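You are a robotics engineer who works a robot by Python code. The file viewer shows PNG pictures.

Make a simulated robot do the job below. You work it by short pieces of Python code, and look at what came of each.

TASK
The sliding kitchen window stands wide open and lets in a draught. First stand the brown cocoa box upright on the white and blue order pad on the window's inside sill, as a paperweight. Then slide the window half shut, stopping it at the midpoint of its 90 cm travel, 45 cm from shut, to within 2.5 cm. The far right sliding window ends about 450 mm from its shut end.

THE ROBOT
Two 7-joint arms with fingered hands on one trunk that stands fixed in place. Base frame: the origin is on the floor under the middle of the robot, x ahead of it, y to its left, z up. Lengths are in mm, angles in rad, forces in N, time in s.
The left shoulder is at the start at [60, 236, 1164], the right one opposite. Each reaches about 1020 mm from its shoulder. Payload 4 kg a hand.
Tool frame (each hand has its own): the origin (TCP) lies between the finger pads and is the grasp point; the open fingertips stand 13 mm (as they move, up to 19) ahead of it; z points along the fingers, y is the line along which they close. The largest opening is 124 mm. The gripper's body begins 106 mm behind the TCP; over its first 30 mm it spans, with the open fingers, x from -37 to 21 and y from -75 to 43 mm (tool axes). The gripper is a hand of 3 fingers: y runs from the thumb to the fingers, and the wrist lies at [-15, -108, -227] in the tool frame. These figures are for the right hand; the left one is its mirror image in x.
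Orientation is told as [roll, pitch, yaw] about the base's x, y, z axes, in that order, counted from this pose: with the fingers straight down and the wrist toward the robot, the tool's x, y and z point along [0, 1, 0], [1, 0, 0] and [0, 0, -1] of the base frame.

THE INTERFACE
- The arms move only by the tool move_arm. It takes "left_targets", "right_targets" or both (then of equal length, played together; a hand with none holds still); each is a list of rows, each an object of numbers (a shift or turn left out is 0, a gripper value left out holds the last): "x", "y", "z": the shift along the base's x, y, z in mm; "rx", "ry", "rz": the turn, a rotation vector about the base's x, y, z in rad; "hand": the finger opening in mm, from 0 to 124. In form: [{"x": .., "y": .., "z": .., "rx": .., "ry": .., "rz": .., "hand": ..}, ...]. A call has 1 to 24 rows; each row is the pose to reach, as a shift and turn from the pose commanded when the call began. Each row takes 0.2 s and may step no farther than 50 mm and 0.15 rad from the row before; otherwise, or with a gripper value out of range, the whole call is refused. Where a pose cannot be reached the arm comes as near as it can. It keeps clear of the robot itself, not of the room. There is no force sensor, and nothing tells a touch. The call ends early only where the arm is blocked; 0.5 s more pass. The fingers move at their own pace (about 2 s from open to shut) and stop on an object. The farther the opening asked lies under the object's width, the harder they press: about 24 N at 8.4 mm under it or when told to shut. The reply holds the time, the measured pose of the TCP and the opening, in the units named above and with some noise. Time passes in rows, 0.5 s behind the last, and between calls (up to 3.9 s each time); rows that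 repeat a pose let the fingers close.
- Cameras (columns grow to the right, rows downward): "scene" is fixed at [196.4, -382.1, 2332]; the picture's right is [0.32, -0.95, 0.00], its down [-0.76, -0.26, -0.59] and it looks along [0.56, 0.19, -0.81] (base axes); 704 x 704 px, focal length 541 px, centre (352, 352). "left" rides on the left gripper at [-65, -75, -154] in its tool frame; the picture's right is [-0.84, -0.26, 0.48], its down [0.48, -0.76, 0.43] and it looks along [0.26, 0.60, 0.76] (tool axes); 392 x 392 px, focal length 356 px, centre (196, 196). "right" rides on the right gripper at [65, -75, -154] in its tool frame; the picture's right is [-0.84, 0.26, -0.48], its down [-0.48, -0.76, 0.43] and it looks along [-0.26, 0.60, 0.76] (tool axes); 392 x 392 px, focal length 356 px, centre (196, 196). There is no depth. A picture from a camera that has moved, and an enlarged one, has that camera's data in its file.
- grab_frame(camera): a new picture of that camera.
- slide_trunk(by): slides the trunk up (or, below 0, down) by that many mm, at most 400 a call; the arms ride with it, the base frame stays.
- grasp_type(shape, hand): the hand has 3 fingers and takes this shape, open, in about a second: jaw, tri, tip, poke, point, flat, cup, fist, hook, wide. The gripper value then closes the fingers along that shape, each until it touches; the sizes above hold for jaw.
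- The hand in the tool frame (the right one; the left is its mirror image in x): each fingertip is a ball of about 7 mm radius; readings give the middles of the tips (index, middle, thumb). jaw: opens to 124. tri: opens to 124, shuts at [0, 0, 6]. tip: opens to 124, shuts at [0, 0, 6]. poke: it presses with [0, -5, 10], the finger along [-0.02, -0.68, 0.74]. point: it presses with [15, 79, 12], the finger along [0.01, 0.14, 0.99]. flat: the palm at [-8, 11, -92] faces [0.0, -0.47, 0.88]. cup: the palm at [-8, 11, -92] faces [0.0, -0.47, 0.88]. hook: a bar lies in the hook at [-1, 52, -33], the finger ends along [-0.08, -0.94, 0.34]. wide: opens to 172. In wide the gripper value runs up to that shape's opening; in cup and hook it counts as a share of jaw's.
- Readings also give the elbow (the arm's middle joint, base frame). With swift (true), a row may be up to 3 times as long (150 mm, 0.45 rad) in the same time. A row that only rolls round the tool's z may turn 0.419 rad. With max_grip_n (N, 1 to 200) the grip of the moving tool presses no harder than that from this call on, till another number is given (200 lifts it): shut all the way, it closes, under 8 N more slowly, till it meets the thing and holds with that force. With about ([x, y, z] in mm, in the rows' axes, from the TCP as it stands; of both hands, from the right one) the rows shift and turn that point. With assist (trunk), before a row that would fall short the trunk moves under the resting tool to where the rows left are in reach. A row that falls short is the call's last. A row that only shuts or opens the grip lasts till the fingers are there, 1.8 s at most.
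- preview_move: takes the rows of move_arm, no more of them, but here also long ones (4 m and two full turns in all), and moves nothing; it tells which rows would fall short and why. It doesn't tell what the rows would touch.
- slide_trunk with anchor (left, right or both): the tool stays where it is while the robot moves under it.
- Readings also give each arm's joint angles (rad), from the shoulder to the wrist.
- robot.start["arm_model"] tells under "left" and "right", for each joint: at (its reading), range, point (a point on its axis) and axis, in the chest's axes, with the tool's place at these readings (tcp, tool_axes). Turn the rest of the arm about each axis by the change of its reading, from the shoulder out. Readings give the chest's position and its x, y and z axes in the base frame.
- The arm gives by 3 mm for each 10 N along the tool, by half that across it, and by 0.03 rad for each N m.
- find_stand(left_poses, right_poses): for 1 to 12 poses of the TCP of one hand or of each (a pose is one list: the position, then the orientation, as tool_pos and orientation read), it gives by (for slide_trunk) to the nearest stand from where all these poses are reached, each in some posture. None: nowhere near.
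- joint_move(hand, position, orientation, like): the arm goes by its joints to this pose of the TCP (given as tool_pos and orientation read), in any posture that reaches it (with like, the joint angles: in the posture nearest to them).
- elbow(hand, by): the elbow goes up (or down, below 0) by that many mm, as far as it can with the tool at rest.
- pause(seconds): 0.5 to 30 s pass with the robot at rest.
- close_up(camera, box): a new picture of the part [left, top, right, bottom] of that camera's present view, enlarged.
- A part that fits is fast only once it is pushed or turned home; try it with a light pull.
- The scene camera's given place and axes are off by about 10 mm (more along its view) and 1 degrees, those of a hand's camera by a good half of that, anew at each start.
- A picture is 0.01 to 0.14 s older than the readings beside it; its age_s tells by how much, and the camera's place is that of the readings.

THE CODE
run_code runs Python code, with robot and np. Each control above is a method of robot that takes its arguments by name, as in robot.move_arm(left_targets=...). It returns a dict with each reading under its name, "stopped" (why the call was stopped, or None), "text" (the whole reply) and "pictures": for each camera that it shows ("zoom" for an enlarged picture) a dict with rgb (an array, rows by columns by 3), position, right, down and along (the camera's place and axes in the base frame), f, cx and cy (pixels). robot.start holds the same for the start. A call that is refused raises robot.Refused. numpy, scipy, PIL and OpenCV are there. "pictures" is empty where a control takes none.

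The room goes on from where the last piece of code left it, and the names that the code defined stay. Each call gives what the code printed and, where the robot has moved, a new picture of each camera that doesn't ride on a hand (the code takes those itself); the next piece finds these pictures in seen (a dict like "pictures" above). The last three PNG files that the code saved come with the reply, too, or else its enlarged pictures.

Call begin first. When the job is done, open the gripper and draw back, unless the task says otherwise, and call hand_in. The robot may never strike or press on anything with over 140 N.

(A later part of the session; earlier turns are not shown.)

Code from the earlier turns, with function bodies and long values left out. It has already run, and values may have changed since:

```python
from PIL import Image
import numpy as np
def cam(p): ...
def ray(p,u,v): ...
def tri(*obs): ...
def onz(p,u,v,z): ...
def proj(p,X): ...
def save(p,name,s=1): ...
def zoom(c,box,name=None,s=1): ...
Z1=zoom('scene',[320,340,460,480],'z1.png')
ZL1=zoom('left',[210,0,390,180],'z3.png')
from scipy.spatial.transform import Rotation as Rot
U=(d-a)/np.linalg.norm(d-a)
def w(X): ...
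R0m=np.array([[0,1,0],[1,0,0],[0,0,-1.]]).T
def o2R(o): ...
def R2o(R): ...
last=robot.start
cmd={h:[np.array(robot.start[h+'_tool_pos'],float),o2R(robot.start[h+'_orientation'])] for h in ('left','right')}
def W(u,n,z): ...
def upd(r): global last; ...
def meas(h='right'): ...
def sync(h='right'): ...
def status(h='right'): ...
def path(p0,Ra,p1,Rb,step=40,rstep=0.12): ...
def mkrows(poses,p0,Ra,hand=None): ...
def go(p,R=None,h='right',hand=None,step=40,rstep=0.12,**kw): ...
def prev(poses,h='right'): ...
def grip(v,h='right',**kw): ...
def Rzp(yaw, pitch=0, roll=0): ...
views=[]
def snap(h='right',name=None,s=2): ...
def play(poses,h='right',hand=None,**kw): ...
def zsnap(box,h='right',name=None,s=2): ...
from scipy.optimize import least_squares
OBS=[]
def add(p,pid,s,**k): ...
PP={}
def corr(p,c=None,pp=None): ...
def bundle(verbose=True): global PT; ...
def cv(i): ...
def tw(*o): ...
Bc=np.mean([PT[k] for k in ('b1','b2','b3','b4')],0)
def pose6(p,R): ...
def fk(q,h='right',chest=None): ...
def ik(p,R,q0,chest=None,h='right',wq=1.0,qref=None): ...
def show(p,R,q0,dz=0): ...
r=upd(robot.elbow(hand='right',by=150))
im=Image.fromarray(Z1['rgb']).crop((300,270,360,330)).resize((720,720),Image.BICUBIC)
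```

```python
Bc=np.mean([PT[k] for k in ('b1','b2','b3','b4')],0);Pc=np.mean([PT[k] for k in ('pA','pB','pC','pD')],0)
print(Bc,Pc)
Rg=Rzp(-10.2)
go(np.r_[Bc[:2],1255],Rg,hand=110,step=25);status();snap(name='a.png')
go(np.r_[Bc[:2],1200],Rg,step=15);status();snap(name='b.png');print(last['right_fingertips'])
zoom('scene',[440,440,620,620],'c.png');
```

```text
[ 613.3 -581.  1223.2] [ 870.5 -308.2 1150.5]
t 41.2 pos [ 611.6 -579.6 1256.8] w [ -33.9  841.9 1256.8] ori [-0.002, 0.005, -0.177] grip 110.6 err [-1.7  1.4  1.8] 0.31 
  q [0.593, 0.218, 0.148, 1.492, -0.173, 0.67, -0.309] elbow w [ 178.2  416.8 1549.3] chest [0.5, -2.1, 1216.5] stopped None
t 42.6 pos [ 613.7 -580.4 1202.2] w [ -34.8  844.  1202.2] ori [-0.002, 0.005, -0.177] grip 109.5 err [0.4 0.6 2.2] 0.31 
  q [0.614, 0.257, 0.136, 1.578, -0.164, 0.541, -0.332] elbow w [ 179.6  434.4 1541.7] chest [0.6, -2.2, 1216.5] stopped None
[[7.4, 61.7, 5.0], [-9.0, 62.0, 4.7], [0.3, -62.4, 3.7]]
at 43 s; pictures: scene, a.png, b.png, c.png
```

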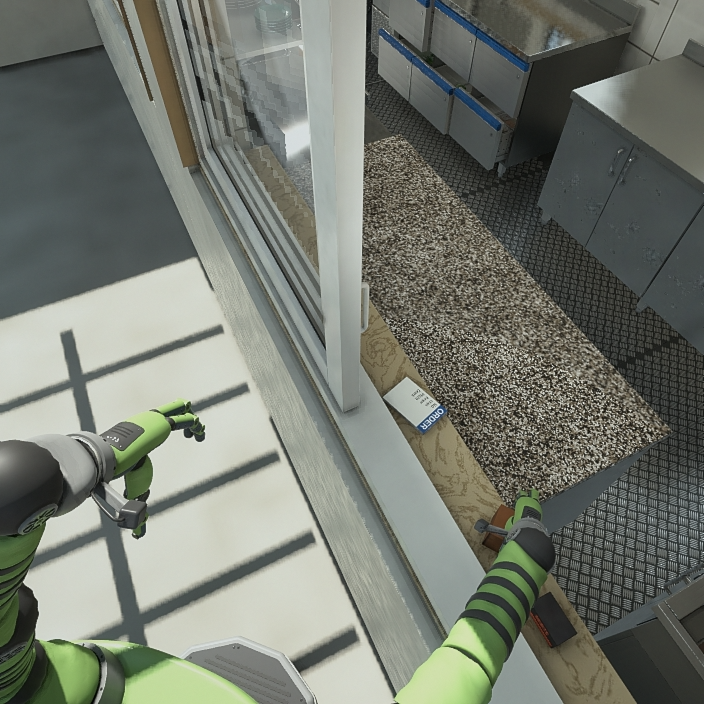

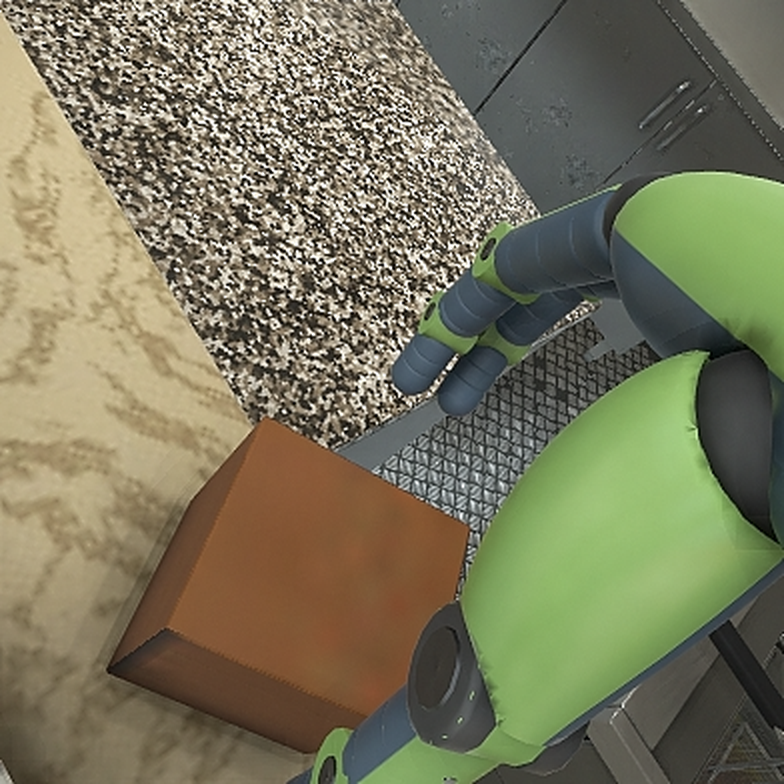

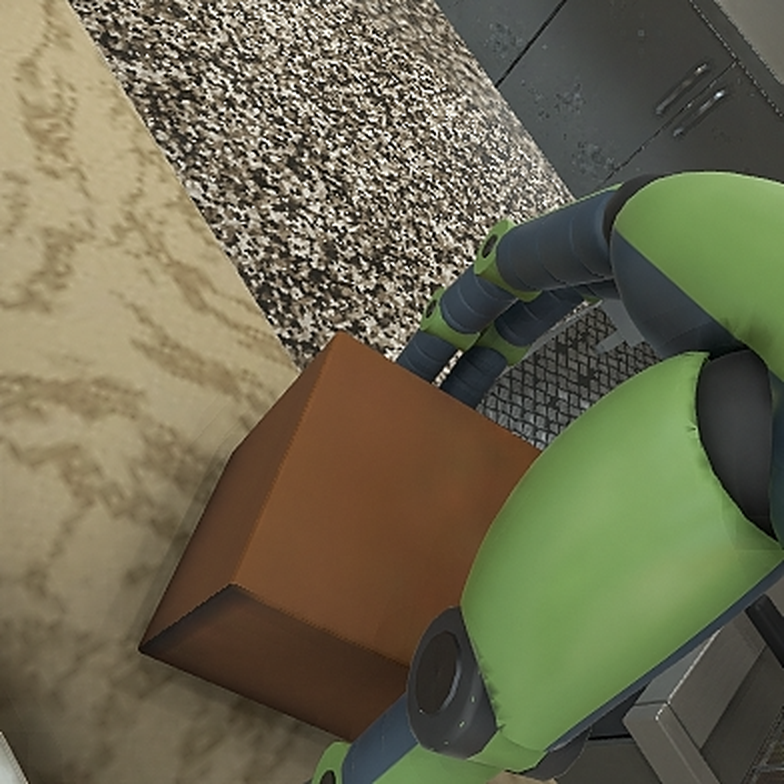

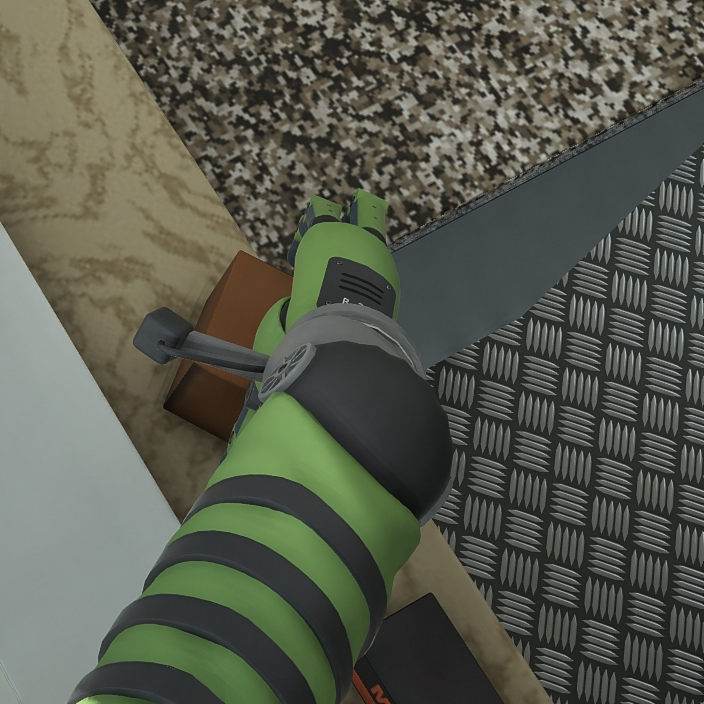

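```python
v=corr(views[-1])
for k in ('b1','b4','c1','c4'): print(k,2*proj(v,PT[k]))
go(np.r_[Bc[:2],1196],Rg,step=15)
grip(80)
r=grip(0,max_grip_n=16);status();print(last['right_fingertips'])
r=upd(robot.pause(seconds=0.5));status();print(last['right_fingertips'])
snap(name='a.png');grasp_pose=meas()
```

```text
b1 [231.4 586.9]
b4 [336.3 331.2]
c1 [134.7 650.7]
c4 [233.6 446.3]
t 45.7 pos [ 613.9 -581.7 1199.1] w [ -34.   845.  1199.1] ori [-0.002, 0.002, -0.176] grip 85.6 err [ 0.6 -0.7  3.1] 0.2 
  q [0.62, 0.26, 0.138, 1.583, -0.159, 0.531, -0.337] elbow w [ 175.3  437.5 1542.5] chest [-0.1, -0.8, 1217.3] stopped None
[[7.4, 46.2, 4.9], [-9.5, 47.3, 5.5], [-0.2, -48.3, 6.6]]
t 46.2 pos [ 613.9 -581.7 1199.1] w [ -34.   845.  1199.1] ori [-0.002, 0.002, -0.176] grip 86.0 err [ 0.6 -0.7  3.1] 0.2 
  q [0.62, 0.26, 0.138, 1.583, -0.159, 0.531, -0.337] elbow w [ 175.3  437.5 1542.5] chest [-0.1, -0.8, 1217.3] stopped None
[[8.2, 47.9, 5.2], [-9.5, 47.3, 5.5], [0.0, -48.5, 5.9]]
at 46 s; pictures: scene, a.png
```

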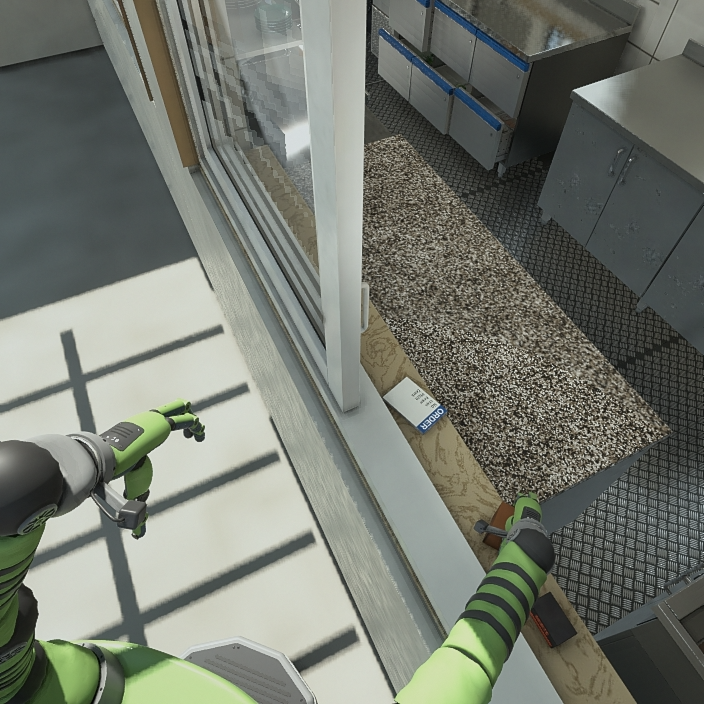

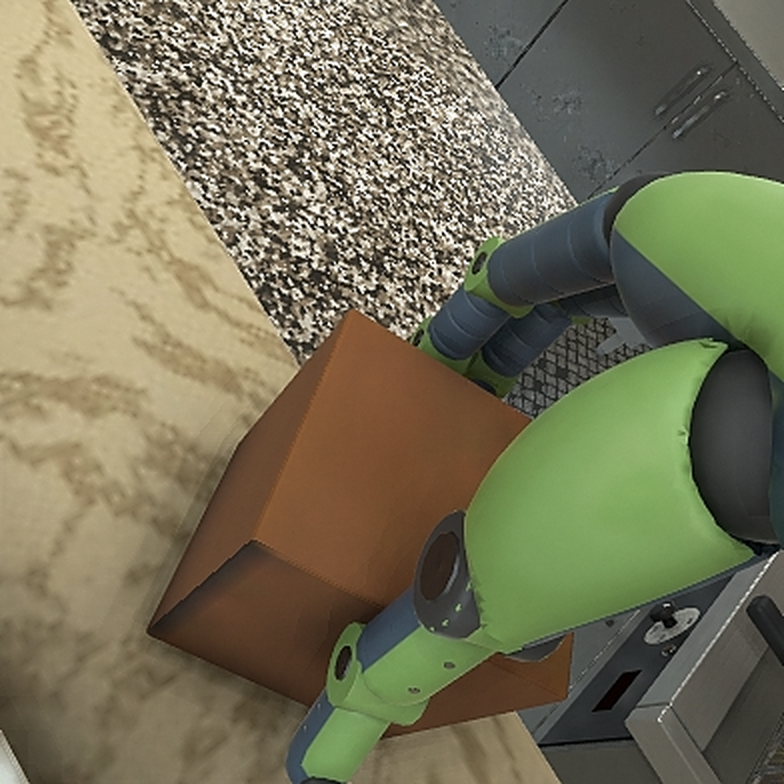

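```python
BX=dict(b1=(-1,1,1),b2=(-1,-1,1),b3=(1,-1,1),b4=(1,1,1),c1=(-1,1,-1),c2=(-1,-1,-1),c3=(1,-1,-1),c4=(1,1,-1))
HB=np.array([34.2,39.2,41.2])
def boxfit(obs,x0):
    def f(x):
        R=Rot.from_euler('xyz',x[3:],degrees=True).as_matrix()[:,:]
        return np.ravel([proj(p,x[:3]+R@(HB*BX[k]))-[u,v] for p,k,u,v in obs])
    s=least_squares(f,x0);print('centre',s.x[:3],'rpy',s.x[3:],'res',s.fun);return s.x
def ob(p,s,**k): return [(p,n,u/s,v/s) for n,(u,v) in k.items()]
x0=np.r_[Bc[:2],1182,0,0,-10]
boxfit(ob(corr(views[-2]),2,b1=(234,584),b4=(339,330),c1=(138,650),c4=(233,452)),x0)
boxfit(ob(corr(views[-1]),2,b1=(254,540),b4=(353,308),c1=(147,632),c4=(243,438),b2=(570,700)),x0)
zsnap([100,250,242,392],name='a.png')
```

```text
centre [ 614.2 -581.5 1181.3] rpy [  0.3   0.3 -10. ] res [-0.1 -0.1  0.2  0.1  0.2  0.2 -0.2 -0.2]
centre [ 619.3 -582.8 1183. ] rpy [  0.1   2.3 -11. ] res [-0.1  0.5  0.8 -1.3  0.5  0.2 -0.4  0.9 -0.7 -0.1]
at 46 s; pictures: a.png
```

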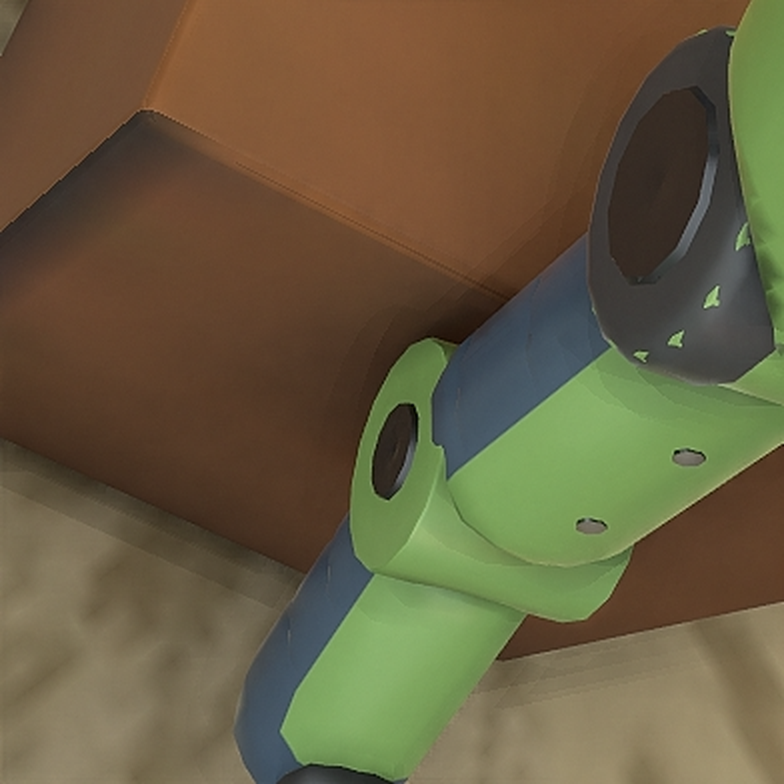

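```python
r=upd(robot.move_arm(right_targets=[dict(hand=float(g)) for g in (80,84,88,92,100,112)]));status()
snap(name='a.png')
def Rgr(yaw,pitch,lean):
    # pitch about the box's x (wrist back), then lean about the horizontal closing axis (wrist to the right)
    return Rot.from_euler('z',yaw,degrees=True).as_matrix()@Rot.from_euler('x',lean,degrees=True).as_matrix()@Rot.from_euler('y',-pitch,degrees=True).as_matrix()@R0m
for lean in (0,10,15,20):
    R=Rgr(-26.5,15,lean);p=np.r_[Pc[:2],1210]
    print(lean,'cam',w(p+R@[65,-75,-154]),'wrist',w(p+R@[-15,-108,-227]),'thumb',w(p+R@[0,-60,6]))
    show(p,R,last['right_joint angles'],54)
    show(np.r_[Bc[:2],1198],Rgr(-10.5,15,lean),last['right_joint angles'],54)
```

```text
t 48.9 pos [ 613.1 -580.8 1197. ] w [ -34.1  843.8 1197. ] ori [-0.001, 0.006, -0.176] grip 114.4 err [-0.2  0.2  1. ] 0.37 
  q [0.616, 0.262, 0.136, 1.583, -0.164, 0.531, -0.333] elbow w [ 175.9  434.9 1542.1] chest [0.4, -1.1, 1217.3] stopped None
0 cam [-433.   700.6 1339.3] wrist [-340.8  679.1 1401.3] thumb [-390.1  774.9 1188.7]
err 0.0 [-0.47, 0.85, -0.76, 1.18, -0.41, 0.43, 0.77] elbow [-113.3  395.2 1484.4] wrist [-340.7  679.6 1401.1]
err 0.0 [1.08, 0.2, 0.57, 1.8, 0.11, 0.16, -0.66] elbow [ 218.2  414.8 1547.2] wrist [  72.1  720.1 1389.1]
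10 cam [-410.9  708.4 1348.7] wrist [-309.6  690.  1395.8] thumb [-393.6  773.6 1189. ]
err 0.0 [-0.46, 0.81, -0.78, 1.26, -0.16, 0.3, 0.65] elbow [ -98.5  398.6 1494.4] wrist [-309.6  690.4 1395.6]
err 0.0 [1.26, 0.26, 0.75, 1.75, 0.36, 0.27, -0.83] elbow [ 239.9  426.7 1532.1] wrist [  99.1  739.1 1383.6]
15 cam [-399.3  712.4 1351.8] wrist [-294.5  695.3 1390.9] thumb [-395.3  773.  1189.4]
err 0.0 [-0.43, 0.78, -0.75, 1.3, -0.05, 0.25, 0.58] elbow [ -87.1  404.7 1499. ] wrist [-294.5  695.7 1390.7]
err 0.0 [1.28, 0.28, 0.75, 1.72, 0.49, 0.33, -0.91] elbow [ 245.3  432.1 1526.3] wrist [ 112.1  748.4 1378.7]
20 cam [-387.6  716.5 1353.8] wrist [-279.9  700.4 1384.6] thumb [-397.   772.4 1190. ]
err 0.0 [-0.39, 0.75, -0.69, 1.33, 0.05, 0.19, 0.5] elbow [ -72.9  413.4 1502.9] wrist [-279.9  700.8 1384.4]
err 0.0 [1.25, 0.29, 0.68, 1.7, 0.63, 0.4, -0.99] elbow [ 244.6  437.2 1522.9] wrist [ 124.8  757.3 1372.5]
at 49 s; pictures: scene, a.png
```

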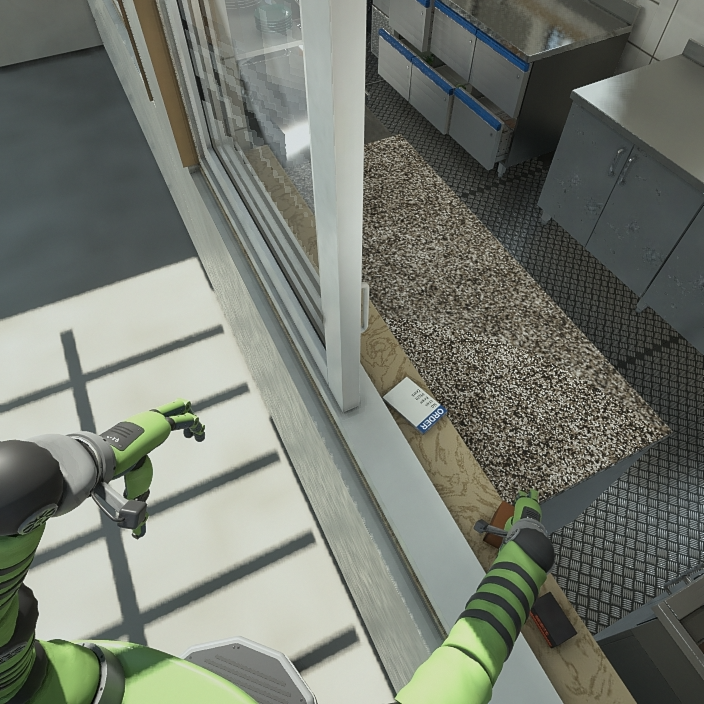

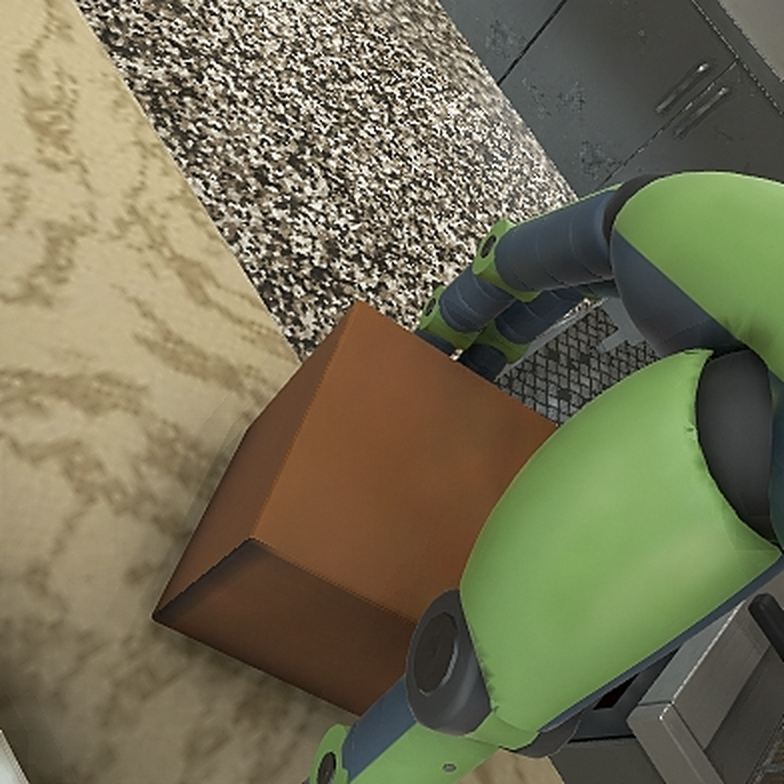

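```python
xb=boxfit(ob(corr(views[-1]),2,b1=(252,537),b4=(358,299),c1=(151,618),c4=(244,432)),x0)
go(np.r_[xb[:2],1320],step=30)
r=upd(robot.slide_trunk(by=-50));sync();sync('left');status()
yaw=xb[5];Rg=Rgr(yaw,15,15)
e=np.array([np.cos(np.radians(yaw)),np.sin(np.radians(yaw)),0])
pg=np.r_[xb[:2],1197]-4.5*e
print('thumb',w(pg+Rg@[0,-62,5]),'fingers',w(pg+Rg@[8,62,5]),w(pg+Rg@[-9,62,5]))
go(pg+[0,0,70],Rg,step=20,rstep=0.06);status();snap(name='a.png')
go(pg,Rg,step=15);status();snap(name='b.png')
```

```text
centre [ 622.4 -583.  1180.5] rpy [  0.4   0.9 -11.3] res [ 0.3 -0.4 -0.5  0.6 -0.5  0.8  0.8 -1.2]
t 51.9 pos [ 622.9 -582.2 1271.4] w [ -40.1  851.7 1271.4] ori [-0.001, 0.006, -0.176] grip 112.7 err [0. 0. 0.] 0.0 
  q [0.592, 0.229, 0.213, 1.314, -0.216, 0.845, -0.265] elbow w [ 174.2  422.  1501.2] chest [2.3, -1.0, 1168.6] stopped None
thumb [  -8.   796.9 1176.8] fingers [ -75.3  895.9 1209.9] [ -61.7  905.2 1205.5]
t 53.8 pos [ 618.  -582.5 1267.8] w [ -36.4  848.5 1267.8] ori [0.274, -0.254, -0.27] grip 112.7 err [-0.  -0.4  0.8] 0.26 
  q [0.866, 0.129, 0.314, 1.545, 0.44, 0.569, -0.684] elbow w [ 205.1  392.5 1512.3] chest [2.2, -1.2, 1168.6] stopped None
t 55.5 pos [ 618.4 -582.2 1196.9] w [ -36.9  848.5 1196.9] ori [0.274, -0.254, -0.27] grip 112.7 err [ 0.4 -0.1 -0.1] 0.26 
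  q [0.93, 0.18, 0.347, 1.658, 0.602, 0.445, -0.899] elbow w [ 212.1  409.9 1500.9] chest [2.2, -1.2, 1168.6] stopped None
at 55 s; pictures: scene, a.png, b.png
```

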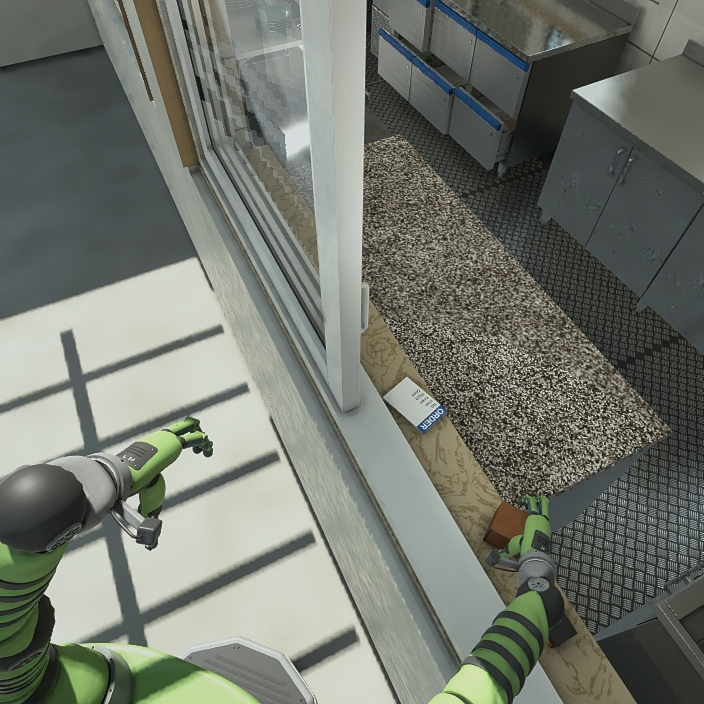

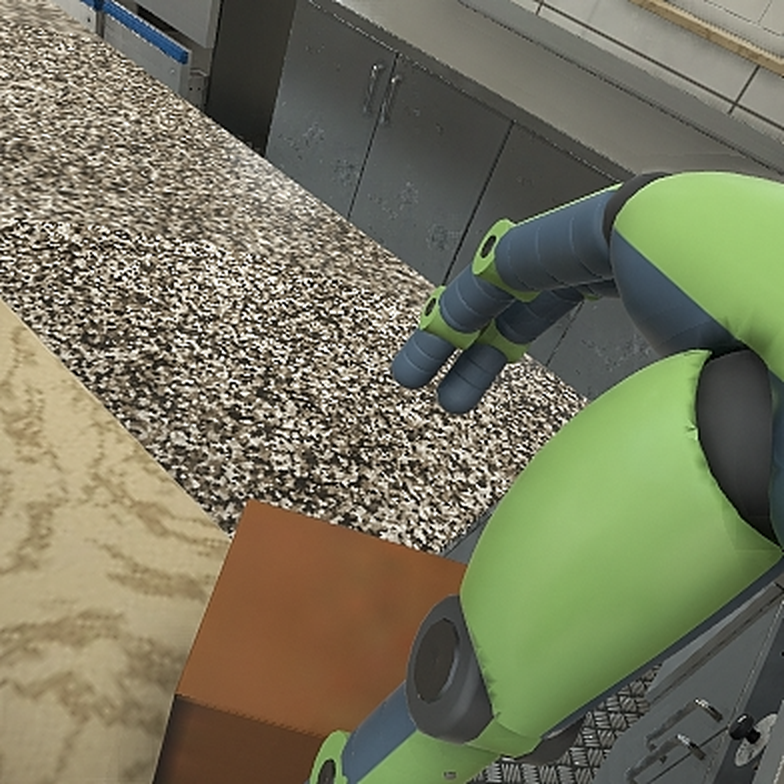

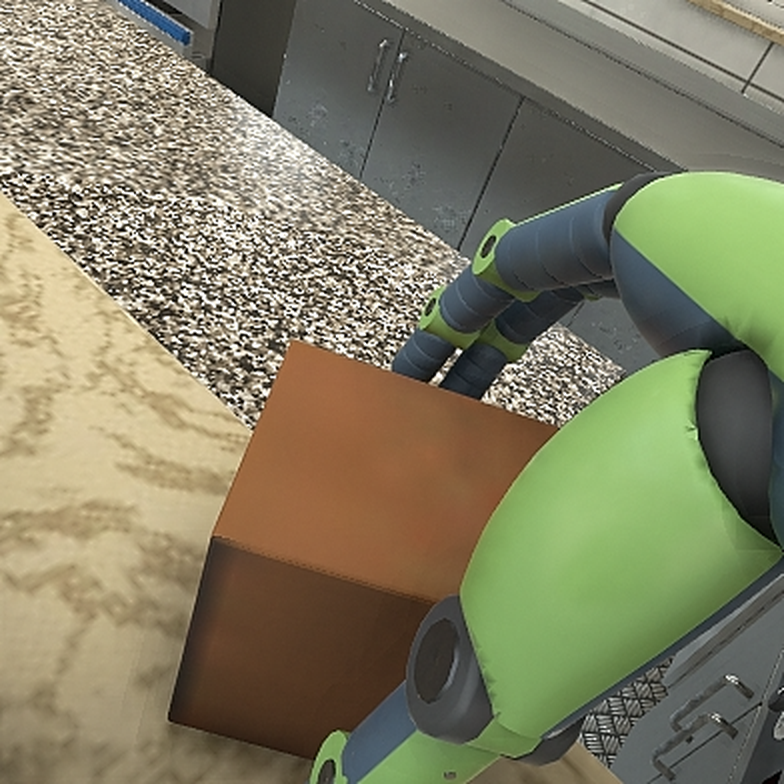

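```python
xb=boxfit(ob(corr(views[-1]),2,b1=(213,535),b4=(293,340),c1=(167,719))+ob(corr(views[-2]),2,b1=(174,692),b4=(248,499)),x0)
go(pg+[0,0,-2])
r=upd(robot.move_arm(right_targets=[dict(hand=float(g)) for g in (104,96,90,86,82)],max_grip_n=14));status()
r=grip(0,max_grip_n=14);status();print(last['right_fingertips'])
r=upd(robot.pause(seconds=0.5));status();print(last['right_fingertips'])
snap(name='a.png');grasp_pose=meas()
```

```text
centre [ 621.9 -581.6 1181.6] rpy [  0.4   0.4 -11.7] res [ 0.2  0.3  0.3  0.2 -0.   0.2 -0.3 -0.3 -0.2 -0.7]
t 59.4 pos [ 618.7 -581.9 1196.1] w [ -37.3  848.5 1196.1] ori [0.274, -0.256, -0.27] grip 84.1 err [0.7 0.2 1.1] 0.31 
  q [0.935, 0.18, 0.351, 1.663, 0.613, 0.44, -0.913] elbow w [ 212.1  409.9 1500.9] chest [2.2, -1.2, 1168.6] stopped None
t 59.9 pos [ 618.7 -582.  1196.1] w [ -37.3  848.6 1196.1] ori [0.274, -0.256, -0.27] grip 84.5 err [0.7 0.1 1.1] 0.31 
  q [0.935, 0.182, 0.351, 1.663, 0.614, 0.442, -0.915] elbow w [ 212.1  409.9 1500.9] chest [2.2, -1.1, 1168.6] stopped None
[[8.0, 45.9, 5.0], [-8.6, 47.2, 5.2], [0.0, -45.2, 6.3]]
t 60.4 pos [ 618.6 -582.1 1196.1] w [ -37.1  848.6 1196.1] ori [0.274, -0.256, -0.27] grip 84.0 err [0.6 0.  1.1] 0.31 
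  q [0.935, 0.182, 0.351, 1.663, 0.614, 0.442, -0.915] elbow w [ 212.1  409.9 1500.9] chest [2.2, -1.1, 1168.6] stopped None
[[8.0, 45.9, 5.0], [-8.6, 47.2, 5.2], [0.0, -45.2, 6.3]]
at 60 s; pictures: scene, a.png
```

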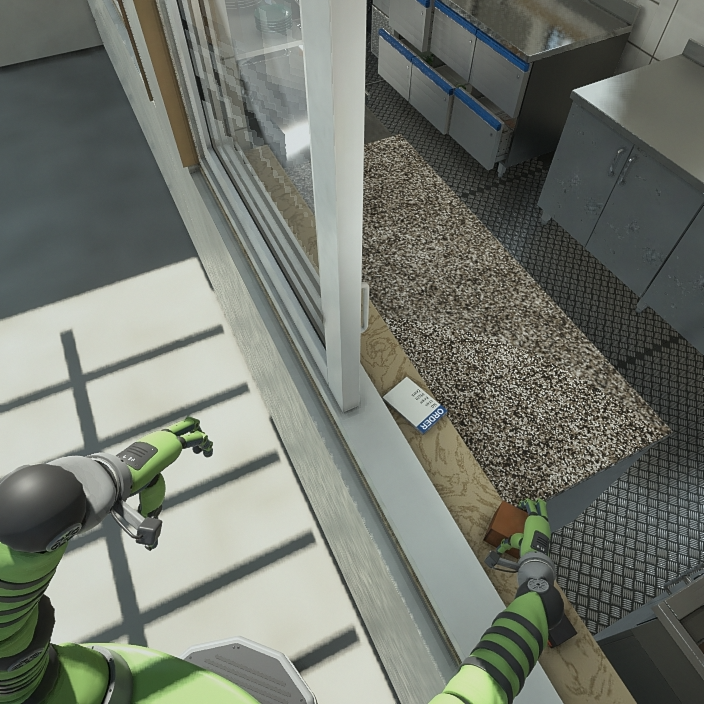

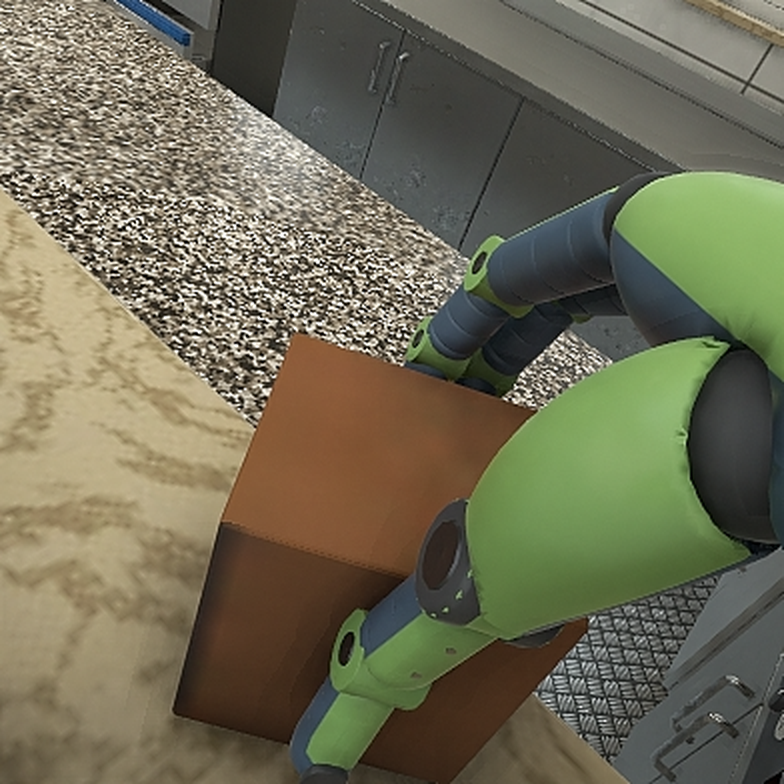

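```python
xb=boxfit(ob(corr(views[-1]),2,b1=(221,520),b4=(295,334),c1=(172,712),b2=(588,622)),x0)
go(cmd['right'][0]+[0,0,15],step=8);upd(robot.pause(seconds=1.5));status();print(last['right_fingertips'])
snap(name='a.png')
```

```text
centre [ 624.3 -583.5 1182.2] rpy [ -0.2   1.6 -10.6] res [ 0.5 -0.5 -0.5 -0.9  0.7  0.7 -0.7  0.7]
t 62.8 pos [ 617.9 -583.1 1210.7] w [ -35.9  848.8 1210.7] ori [0.274, -0.252, -0.27] grip 84.0 err [-0.1 -1.   0.7] 0.25 
  q [0.913, 0.168, 0.335, 1.641, 0.572, 0.466, -0.859] elbow w [ 206.8  404.3 1505.9] chest [2.3, -1.3, 1168.6] stopped None
[[8.0, 45.9, 5.0], [-8.6, 47.2, 5.2], [0.0, -45.2, 6.3]]
at 63 s; pictures: scene, a.png
```

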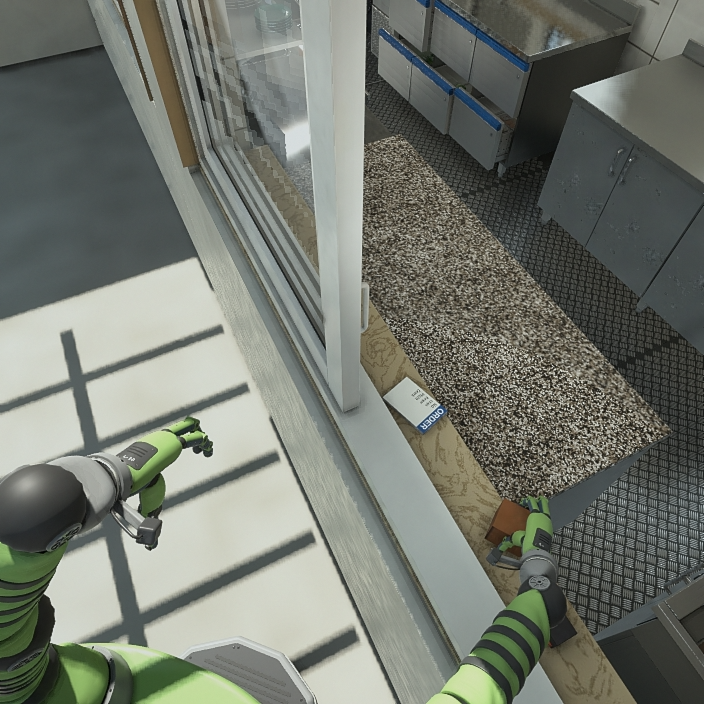

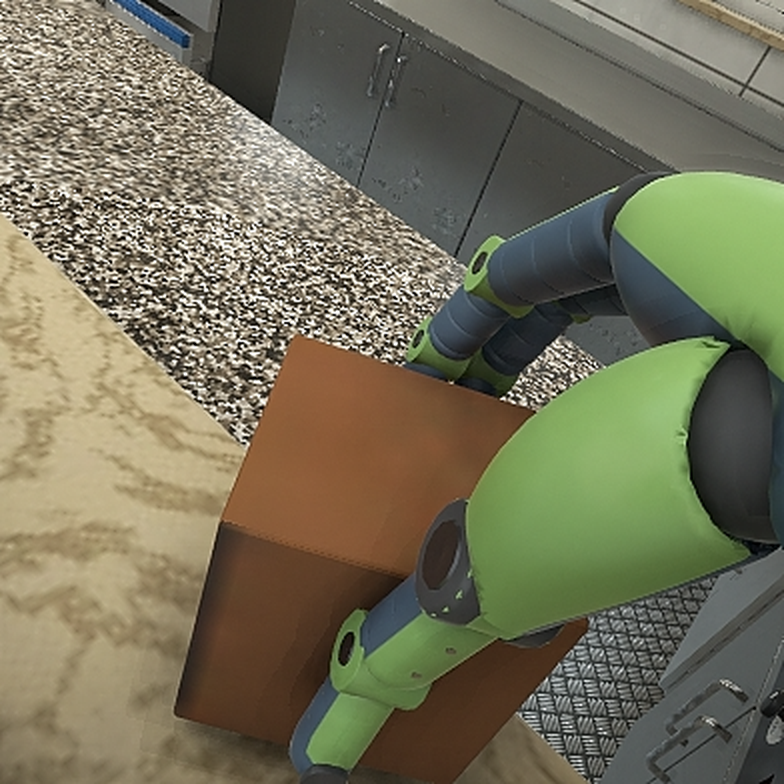

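```python
gp,gR=grasp_pose
Rb=Rot.from_euler('xyz',[-0.3,1.2,-10.6],degrees=True).as_matrix();cb=np.array([624.3,-583.5,1182.4])
tRb=gR.T@Rb;tcb=gR.T@(cb-gp)
def toolfor(c,yaw):
    R=Rot.from_euler('z',yaw,degrees=True).as_matrix()@tRb.T
    return np.array(c)-R@tcb,R
el=(PT['pB']+PT['pC']-PT['pA']-PT['pD']);el[2]=0;el/=np.linalg.norm(el)
ct=np.r_[Pc[:2],1181.6+12]+5*el
pt,Rt=toolfor(ct,-26)
print(pt,w(pt),'cam',w(pt+Rt@[65,-75,-154]),'wrist',w(pt+Rt@[-15,-108,-227]))
p1=cmd['right'][0]+[0,0,30];p2=pt+[0,0,32]+60*U
P=path(*cmd['right'],p1,cmd['right'][1],15)+path(p1,cmd['right'][1],p2,Rt,20)
print(len(P));prev(P)
play(P);status();snap(name='a.png');zoom('scene',[340,350,500,510],'b.png');
```

```text
[ 862.8 -309.7 1207.2] [-402.1  823.8 1207.2] cam [-391.2  705.2 1346.4] wrist [-285.9  686.6 1383.5]
18
every row is in reach
right fingertips at the last pose, as now bent (base frame): [[863.0, -367.0, 1250.0], [856.0, -382.0, 1246.0], [784.0, -328.0, 1222.0]]
t 67.1 pos [ 817.6 -350.8 1240. ] w [-341.1  821.7 1240. ] ori [0.276, -0.282, -0.54] grip 83.9 err [-2.2  0.7  0.8] 0.43 
  q [-0.37, 0.508, -0.562, 1.414, -0.55, 0.318, 0.864] elbow w [   9.1  401.2 1501.2] chest [2.1, -1.8, 1168.3] stopped None
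at 67 s; pictures: scene, a.png, b.png
```

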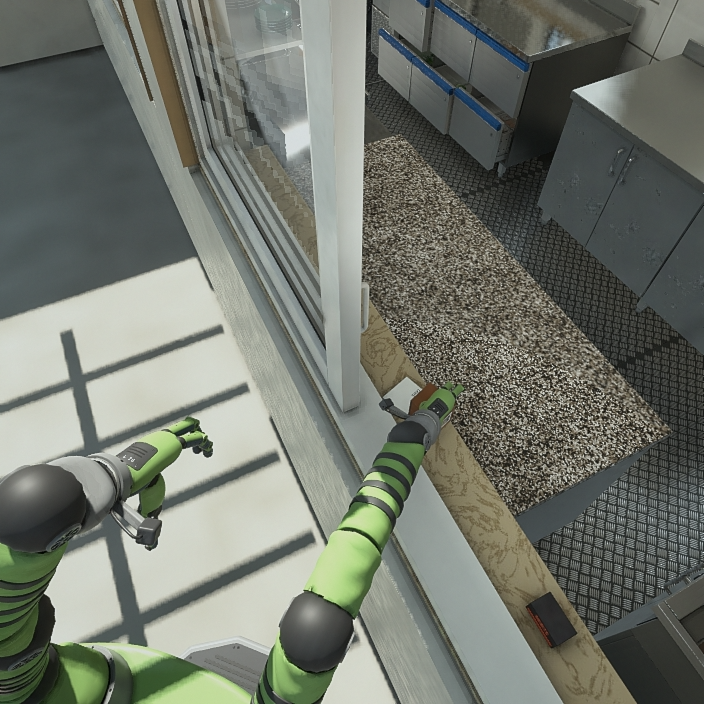

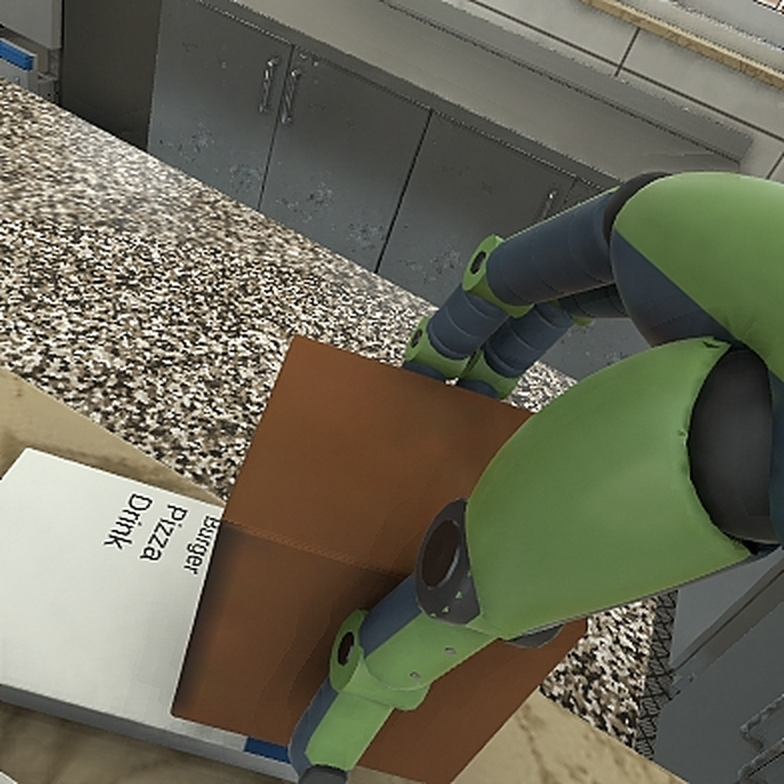

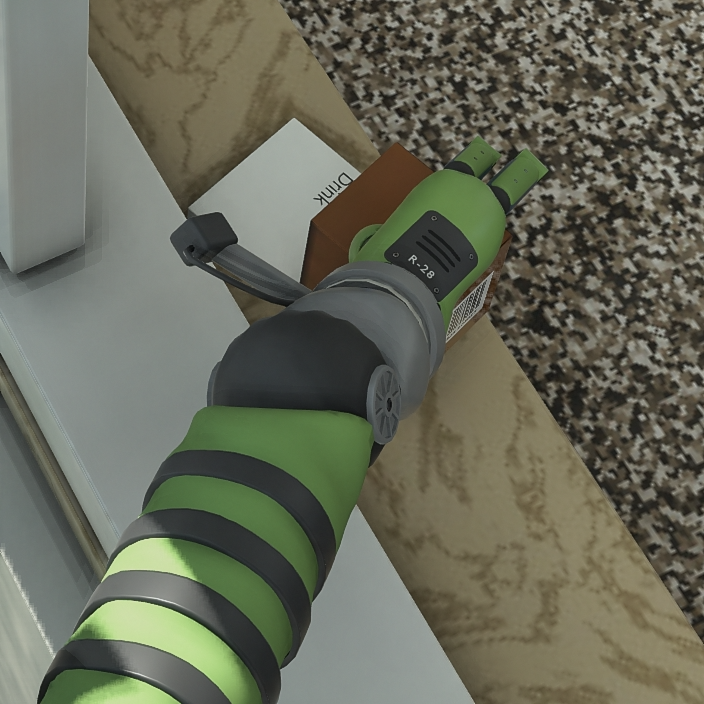

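```python
v=corr(views[-1]);print('pA seen (25,448) predicted',2*proj(v,PT['pA']))
go(pt+[0,0,20],Rt,step=15);status()
go(pt+[0,0,8],Rt,step=6);status();snap(name='a.png');zoom('scene',[340,350,480,490],'b.png');
v=corr(views[-1])
for k in ('pA','pB','pC','pD'): print(k,2*proj(v,PT[k]))
```

```text
pA seen (25,448) predicted [ 26.7 443.7]
t 68.7 pos [ 863.5 -310.1 1228. ] w [-402.3  824.6 1228. ] ori [0.274, -0.282, -0.54] grip 83.9 err [ 0.7 -0.4  0.8] 0.52 
  q [-0.351, 0.639, -0.508, 1.258, -0.567, 0.375, 0.93] elbow w [ -36.2  415.  1476.5] chest [2.3, -1.6, 1167.9] stopped None
t 69.5 pos [ 863.3 -310.8 1217.1] w [-401.7  824.9 1217.1] ori [0.276, -0.282, -0.54] grip 83.1 err [ 0.5 -1.1  1.9] 0.43 
  q [-0.356, 0.648, -0.525, 1.279, -0.572, 0.346, 0.949] elbow w [ -42.2  414.3 1471.2] chest [2.4, -1.6, 1167.9] stopped None
pA [153.8 487.7]
pB [512.2 599.4]
pC [518.1 869.8]
pD [ 22.  729.5]
at 69 s; pictures: scene, a.png, b.png
```

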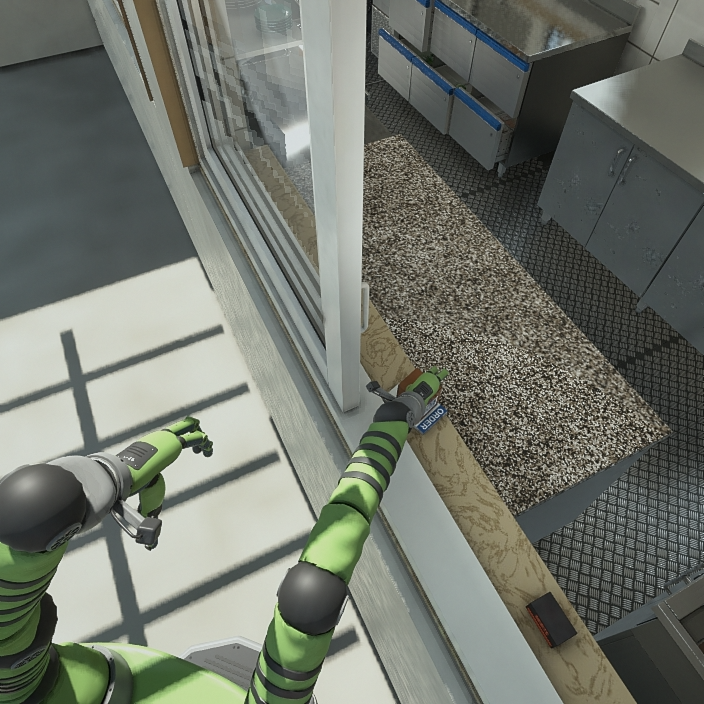

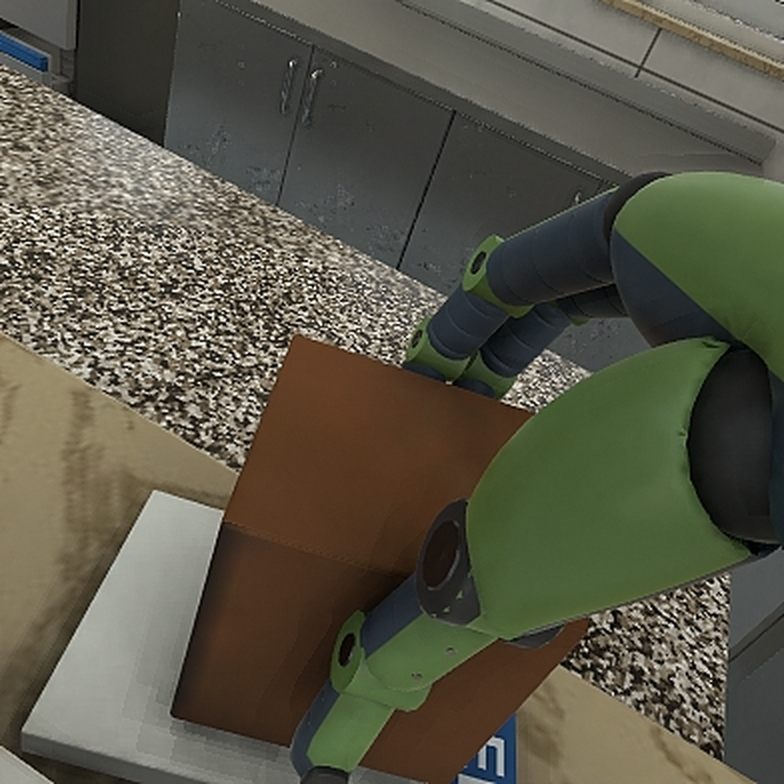

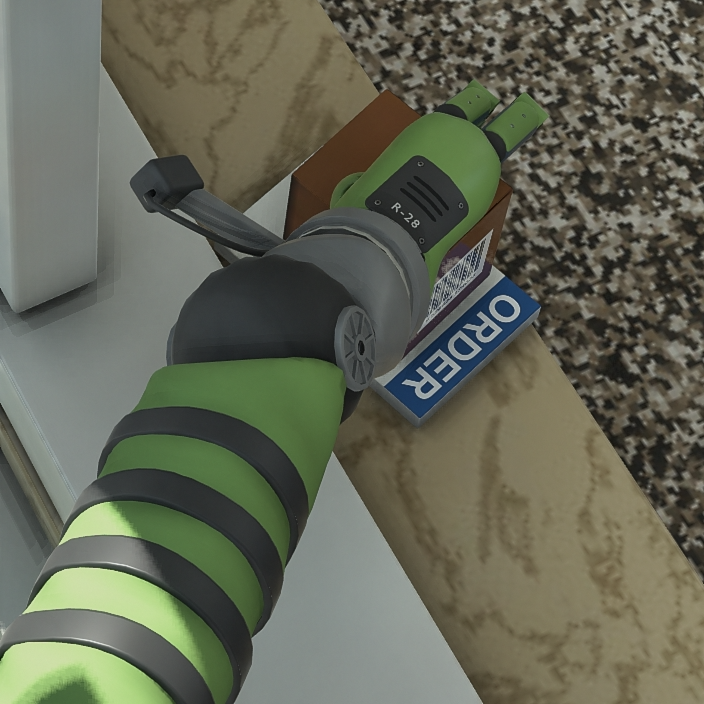

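```python
go(pt+[-0.5,1,2],Rt,step=3);status()
go(pt+[-0.5,1,-2],Rt,step=2);status();print(last['right_fingertips']);snap(name='a.png');zoom('scene',[385,370,465,450],'b.png');
```

```text
t 70.5 pos [ 861.6 -307.9 1210.4] w [-402.5  821.7 1210.4] ori [0.274, -0.282, -0.54] grip 83.1 err [-0.7  0.8  1.2] 0.52 
  q [-0.365, 0.653, -0.541, 1.297, -0.578, 0.328, 0.963] elbow w [ -42.7  409.5 1472.3] chest [2.3, -1.6, 1167.9] stopped None
t 71.1 pos [ 862.1 -308.3 1209.4] w [-402.6  822.3 1209.4] ori [0.276, -0.282, -0.54] grip 83.2 err [-0.2  0.4  4.2] 0.43 
  q [-0.367, 0.654, -0.545, 1.3, -0.578, 0.323, 0.967] elbow w [ -42.8  409.3 1471.9] chest [2.1, -1.5, 1168.0] stopped None
[[8.0, 45.9, 5.0], [-9.1, 47.4, 5.8], [-0.3, -46.2, 5.9]]
at 71 s; pictures: scene, a.png, b.png
```

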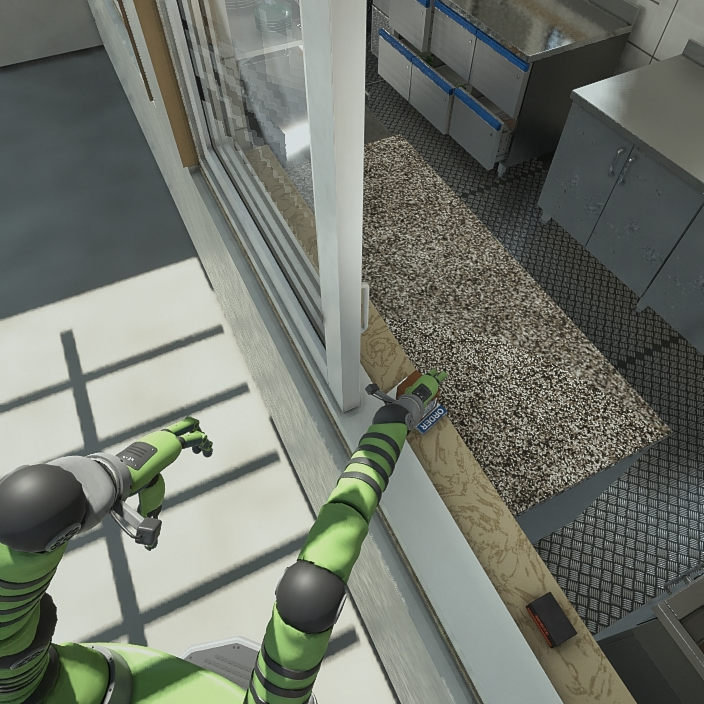

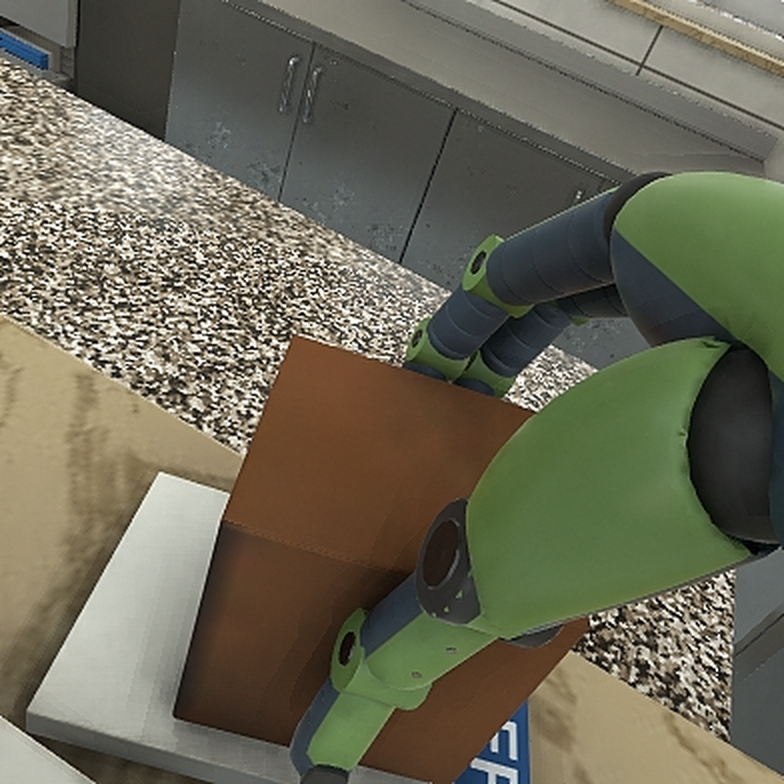

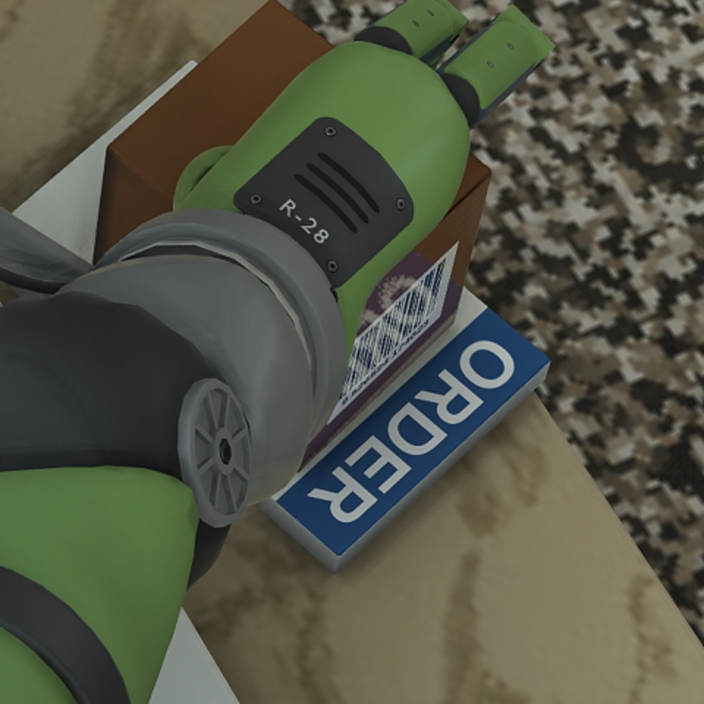

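```python
go(pt+[-0.5,1,0],Rt,step=2)
r=upd(robot.move_arm(right_targets=[dict(hand=float(g)) for g in (80,84,88,94,100,106)]));status();print(last['right_fingertips']);snap(name='a.png')
go(pt+[0,0,80],Rt,step=15);status()
go(W(-230,780,1350),Rzp(10,10),step=30);status();snap(name='b.png');zoom('scene',[365,350,465,450],'c.png');
```

```text
t 74.1 pos [ 861.6 -308.3 1208.9] w [-402.2  822.  1208.9] ori [0.276, -0.282, -0.54] grip 105.3 err [-0.7  0.4  1.7] 0.43 
  q [-0.368, 0.654, -0.546, 1.302, -0.579, 0.321, 0.969] elbow w [ -45.6  409.3 1470.1] chest [2.2, -1.5, 1167.9] stopped None
[[8.1, 60.2, 5.1], [-8.1, 59.8, 4.9], [0.1, -60.9, 4.0]]
t 75.8 pos [ 862.8 -310.  1287.9] w [-401.9  824.  1287.9] ori [0.276, -0.282, -0.54] grip 105.8 err [-0.  -0.3  0.7] 0.43 
  q [-0.33, 0.607, -0.442, 1.136, -0.518, 0.518, 0.831] elbow w [ -25.5  414.6 1479. ] chest [2.2, -1.6, 1167.9] stopped None
t 77.8 pos [ 708.5 -397.8 1350.7] w [-230.1  779.3 1350.7] ori [-0.002, -0.179, 0.178] grip 105.8 err [-0.4  0.6  0.7] 0.33 
  q [0.175, 0.26, 0.086, 1.255, -0.084, 0.808, -0.398] elbow w [ 128.   415.9 1511. ] chest [1.8, -2.0, 1167.9] stopped None
at 78 s; pictures: scene, a.png, b.png, c.png
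```

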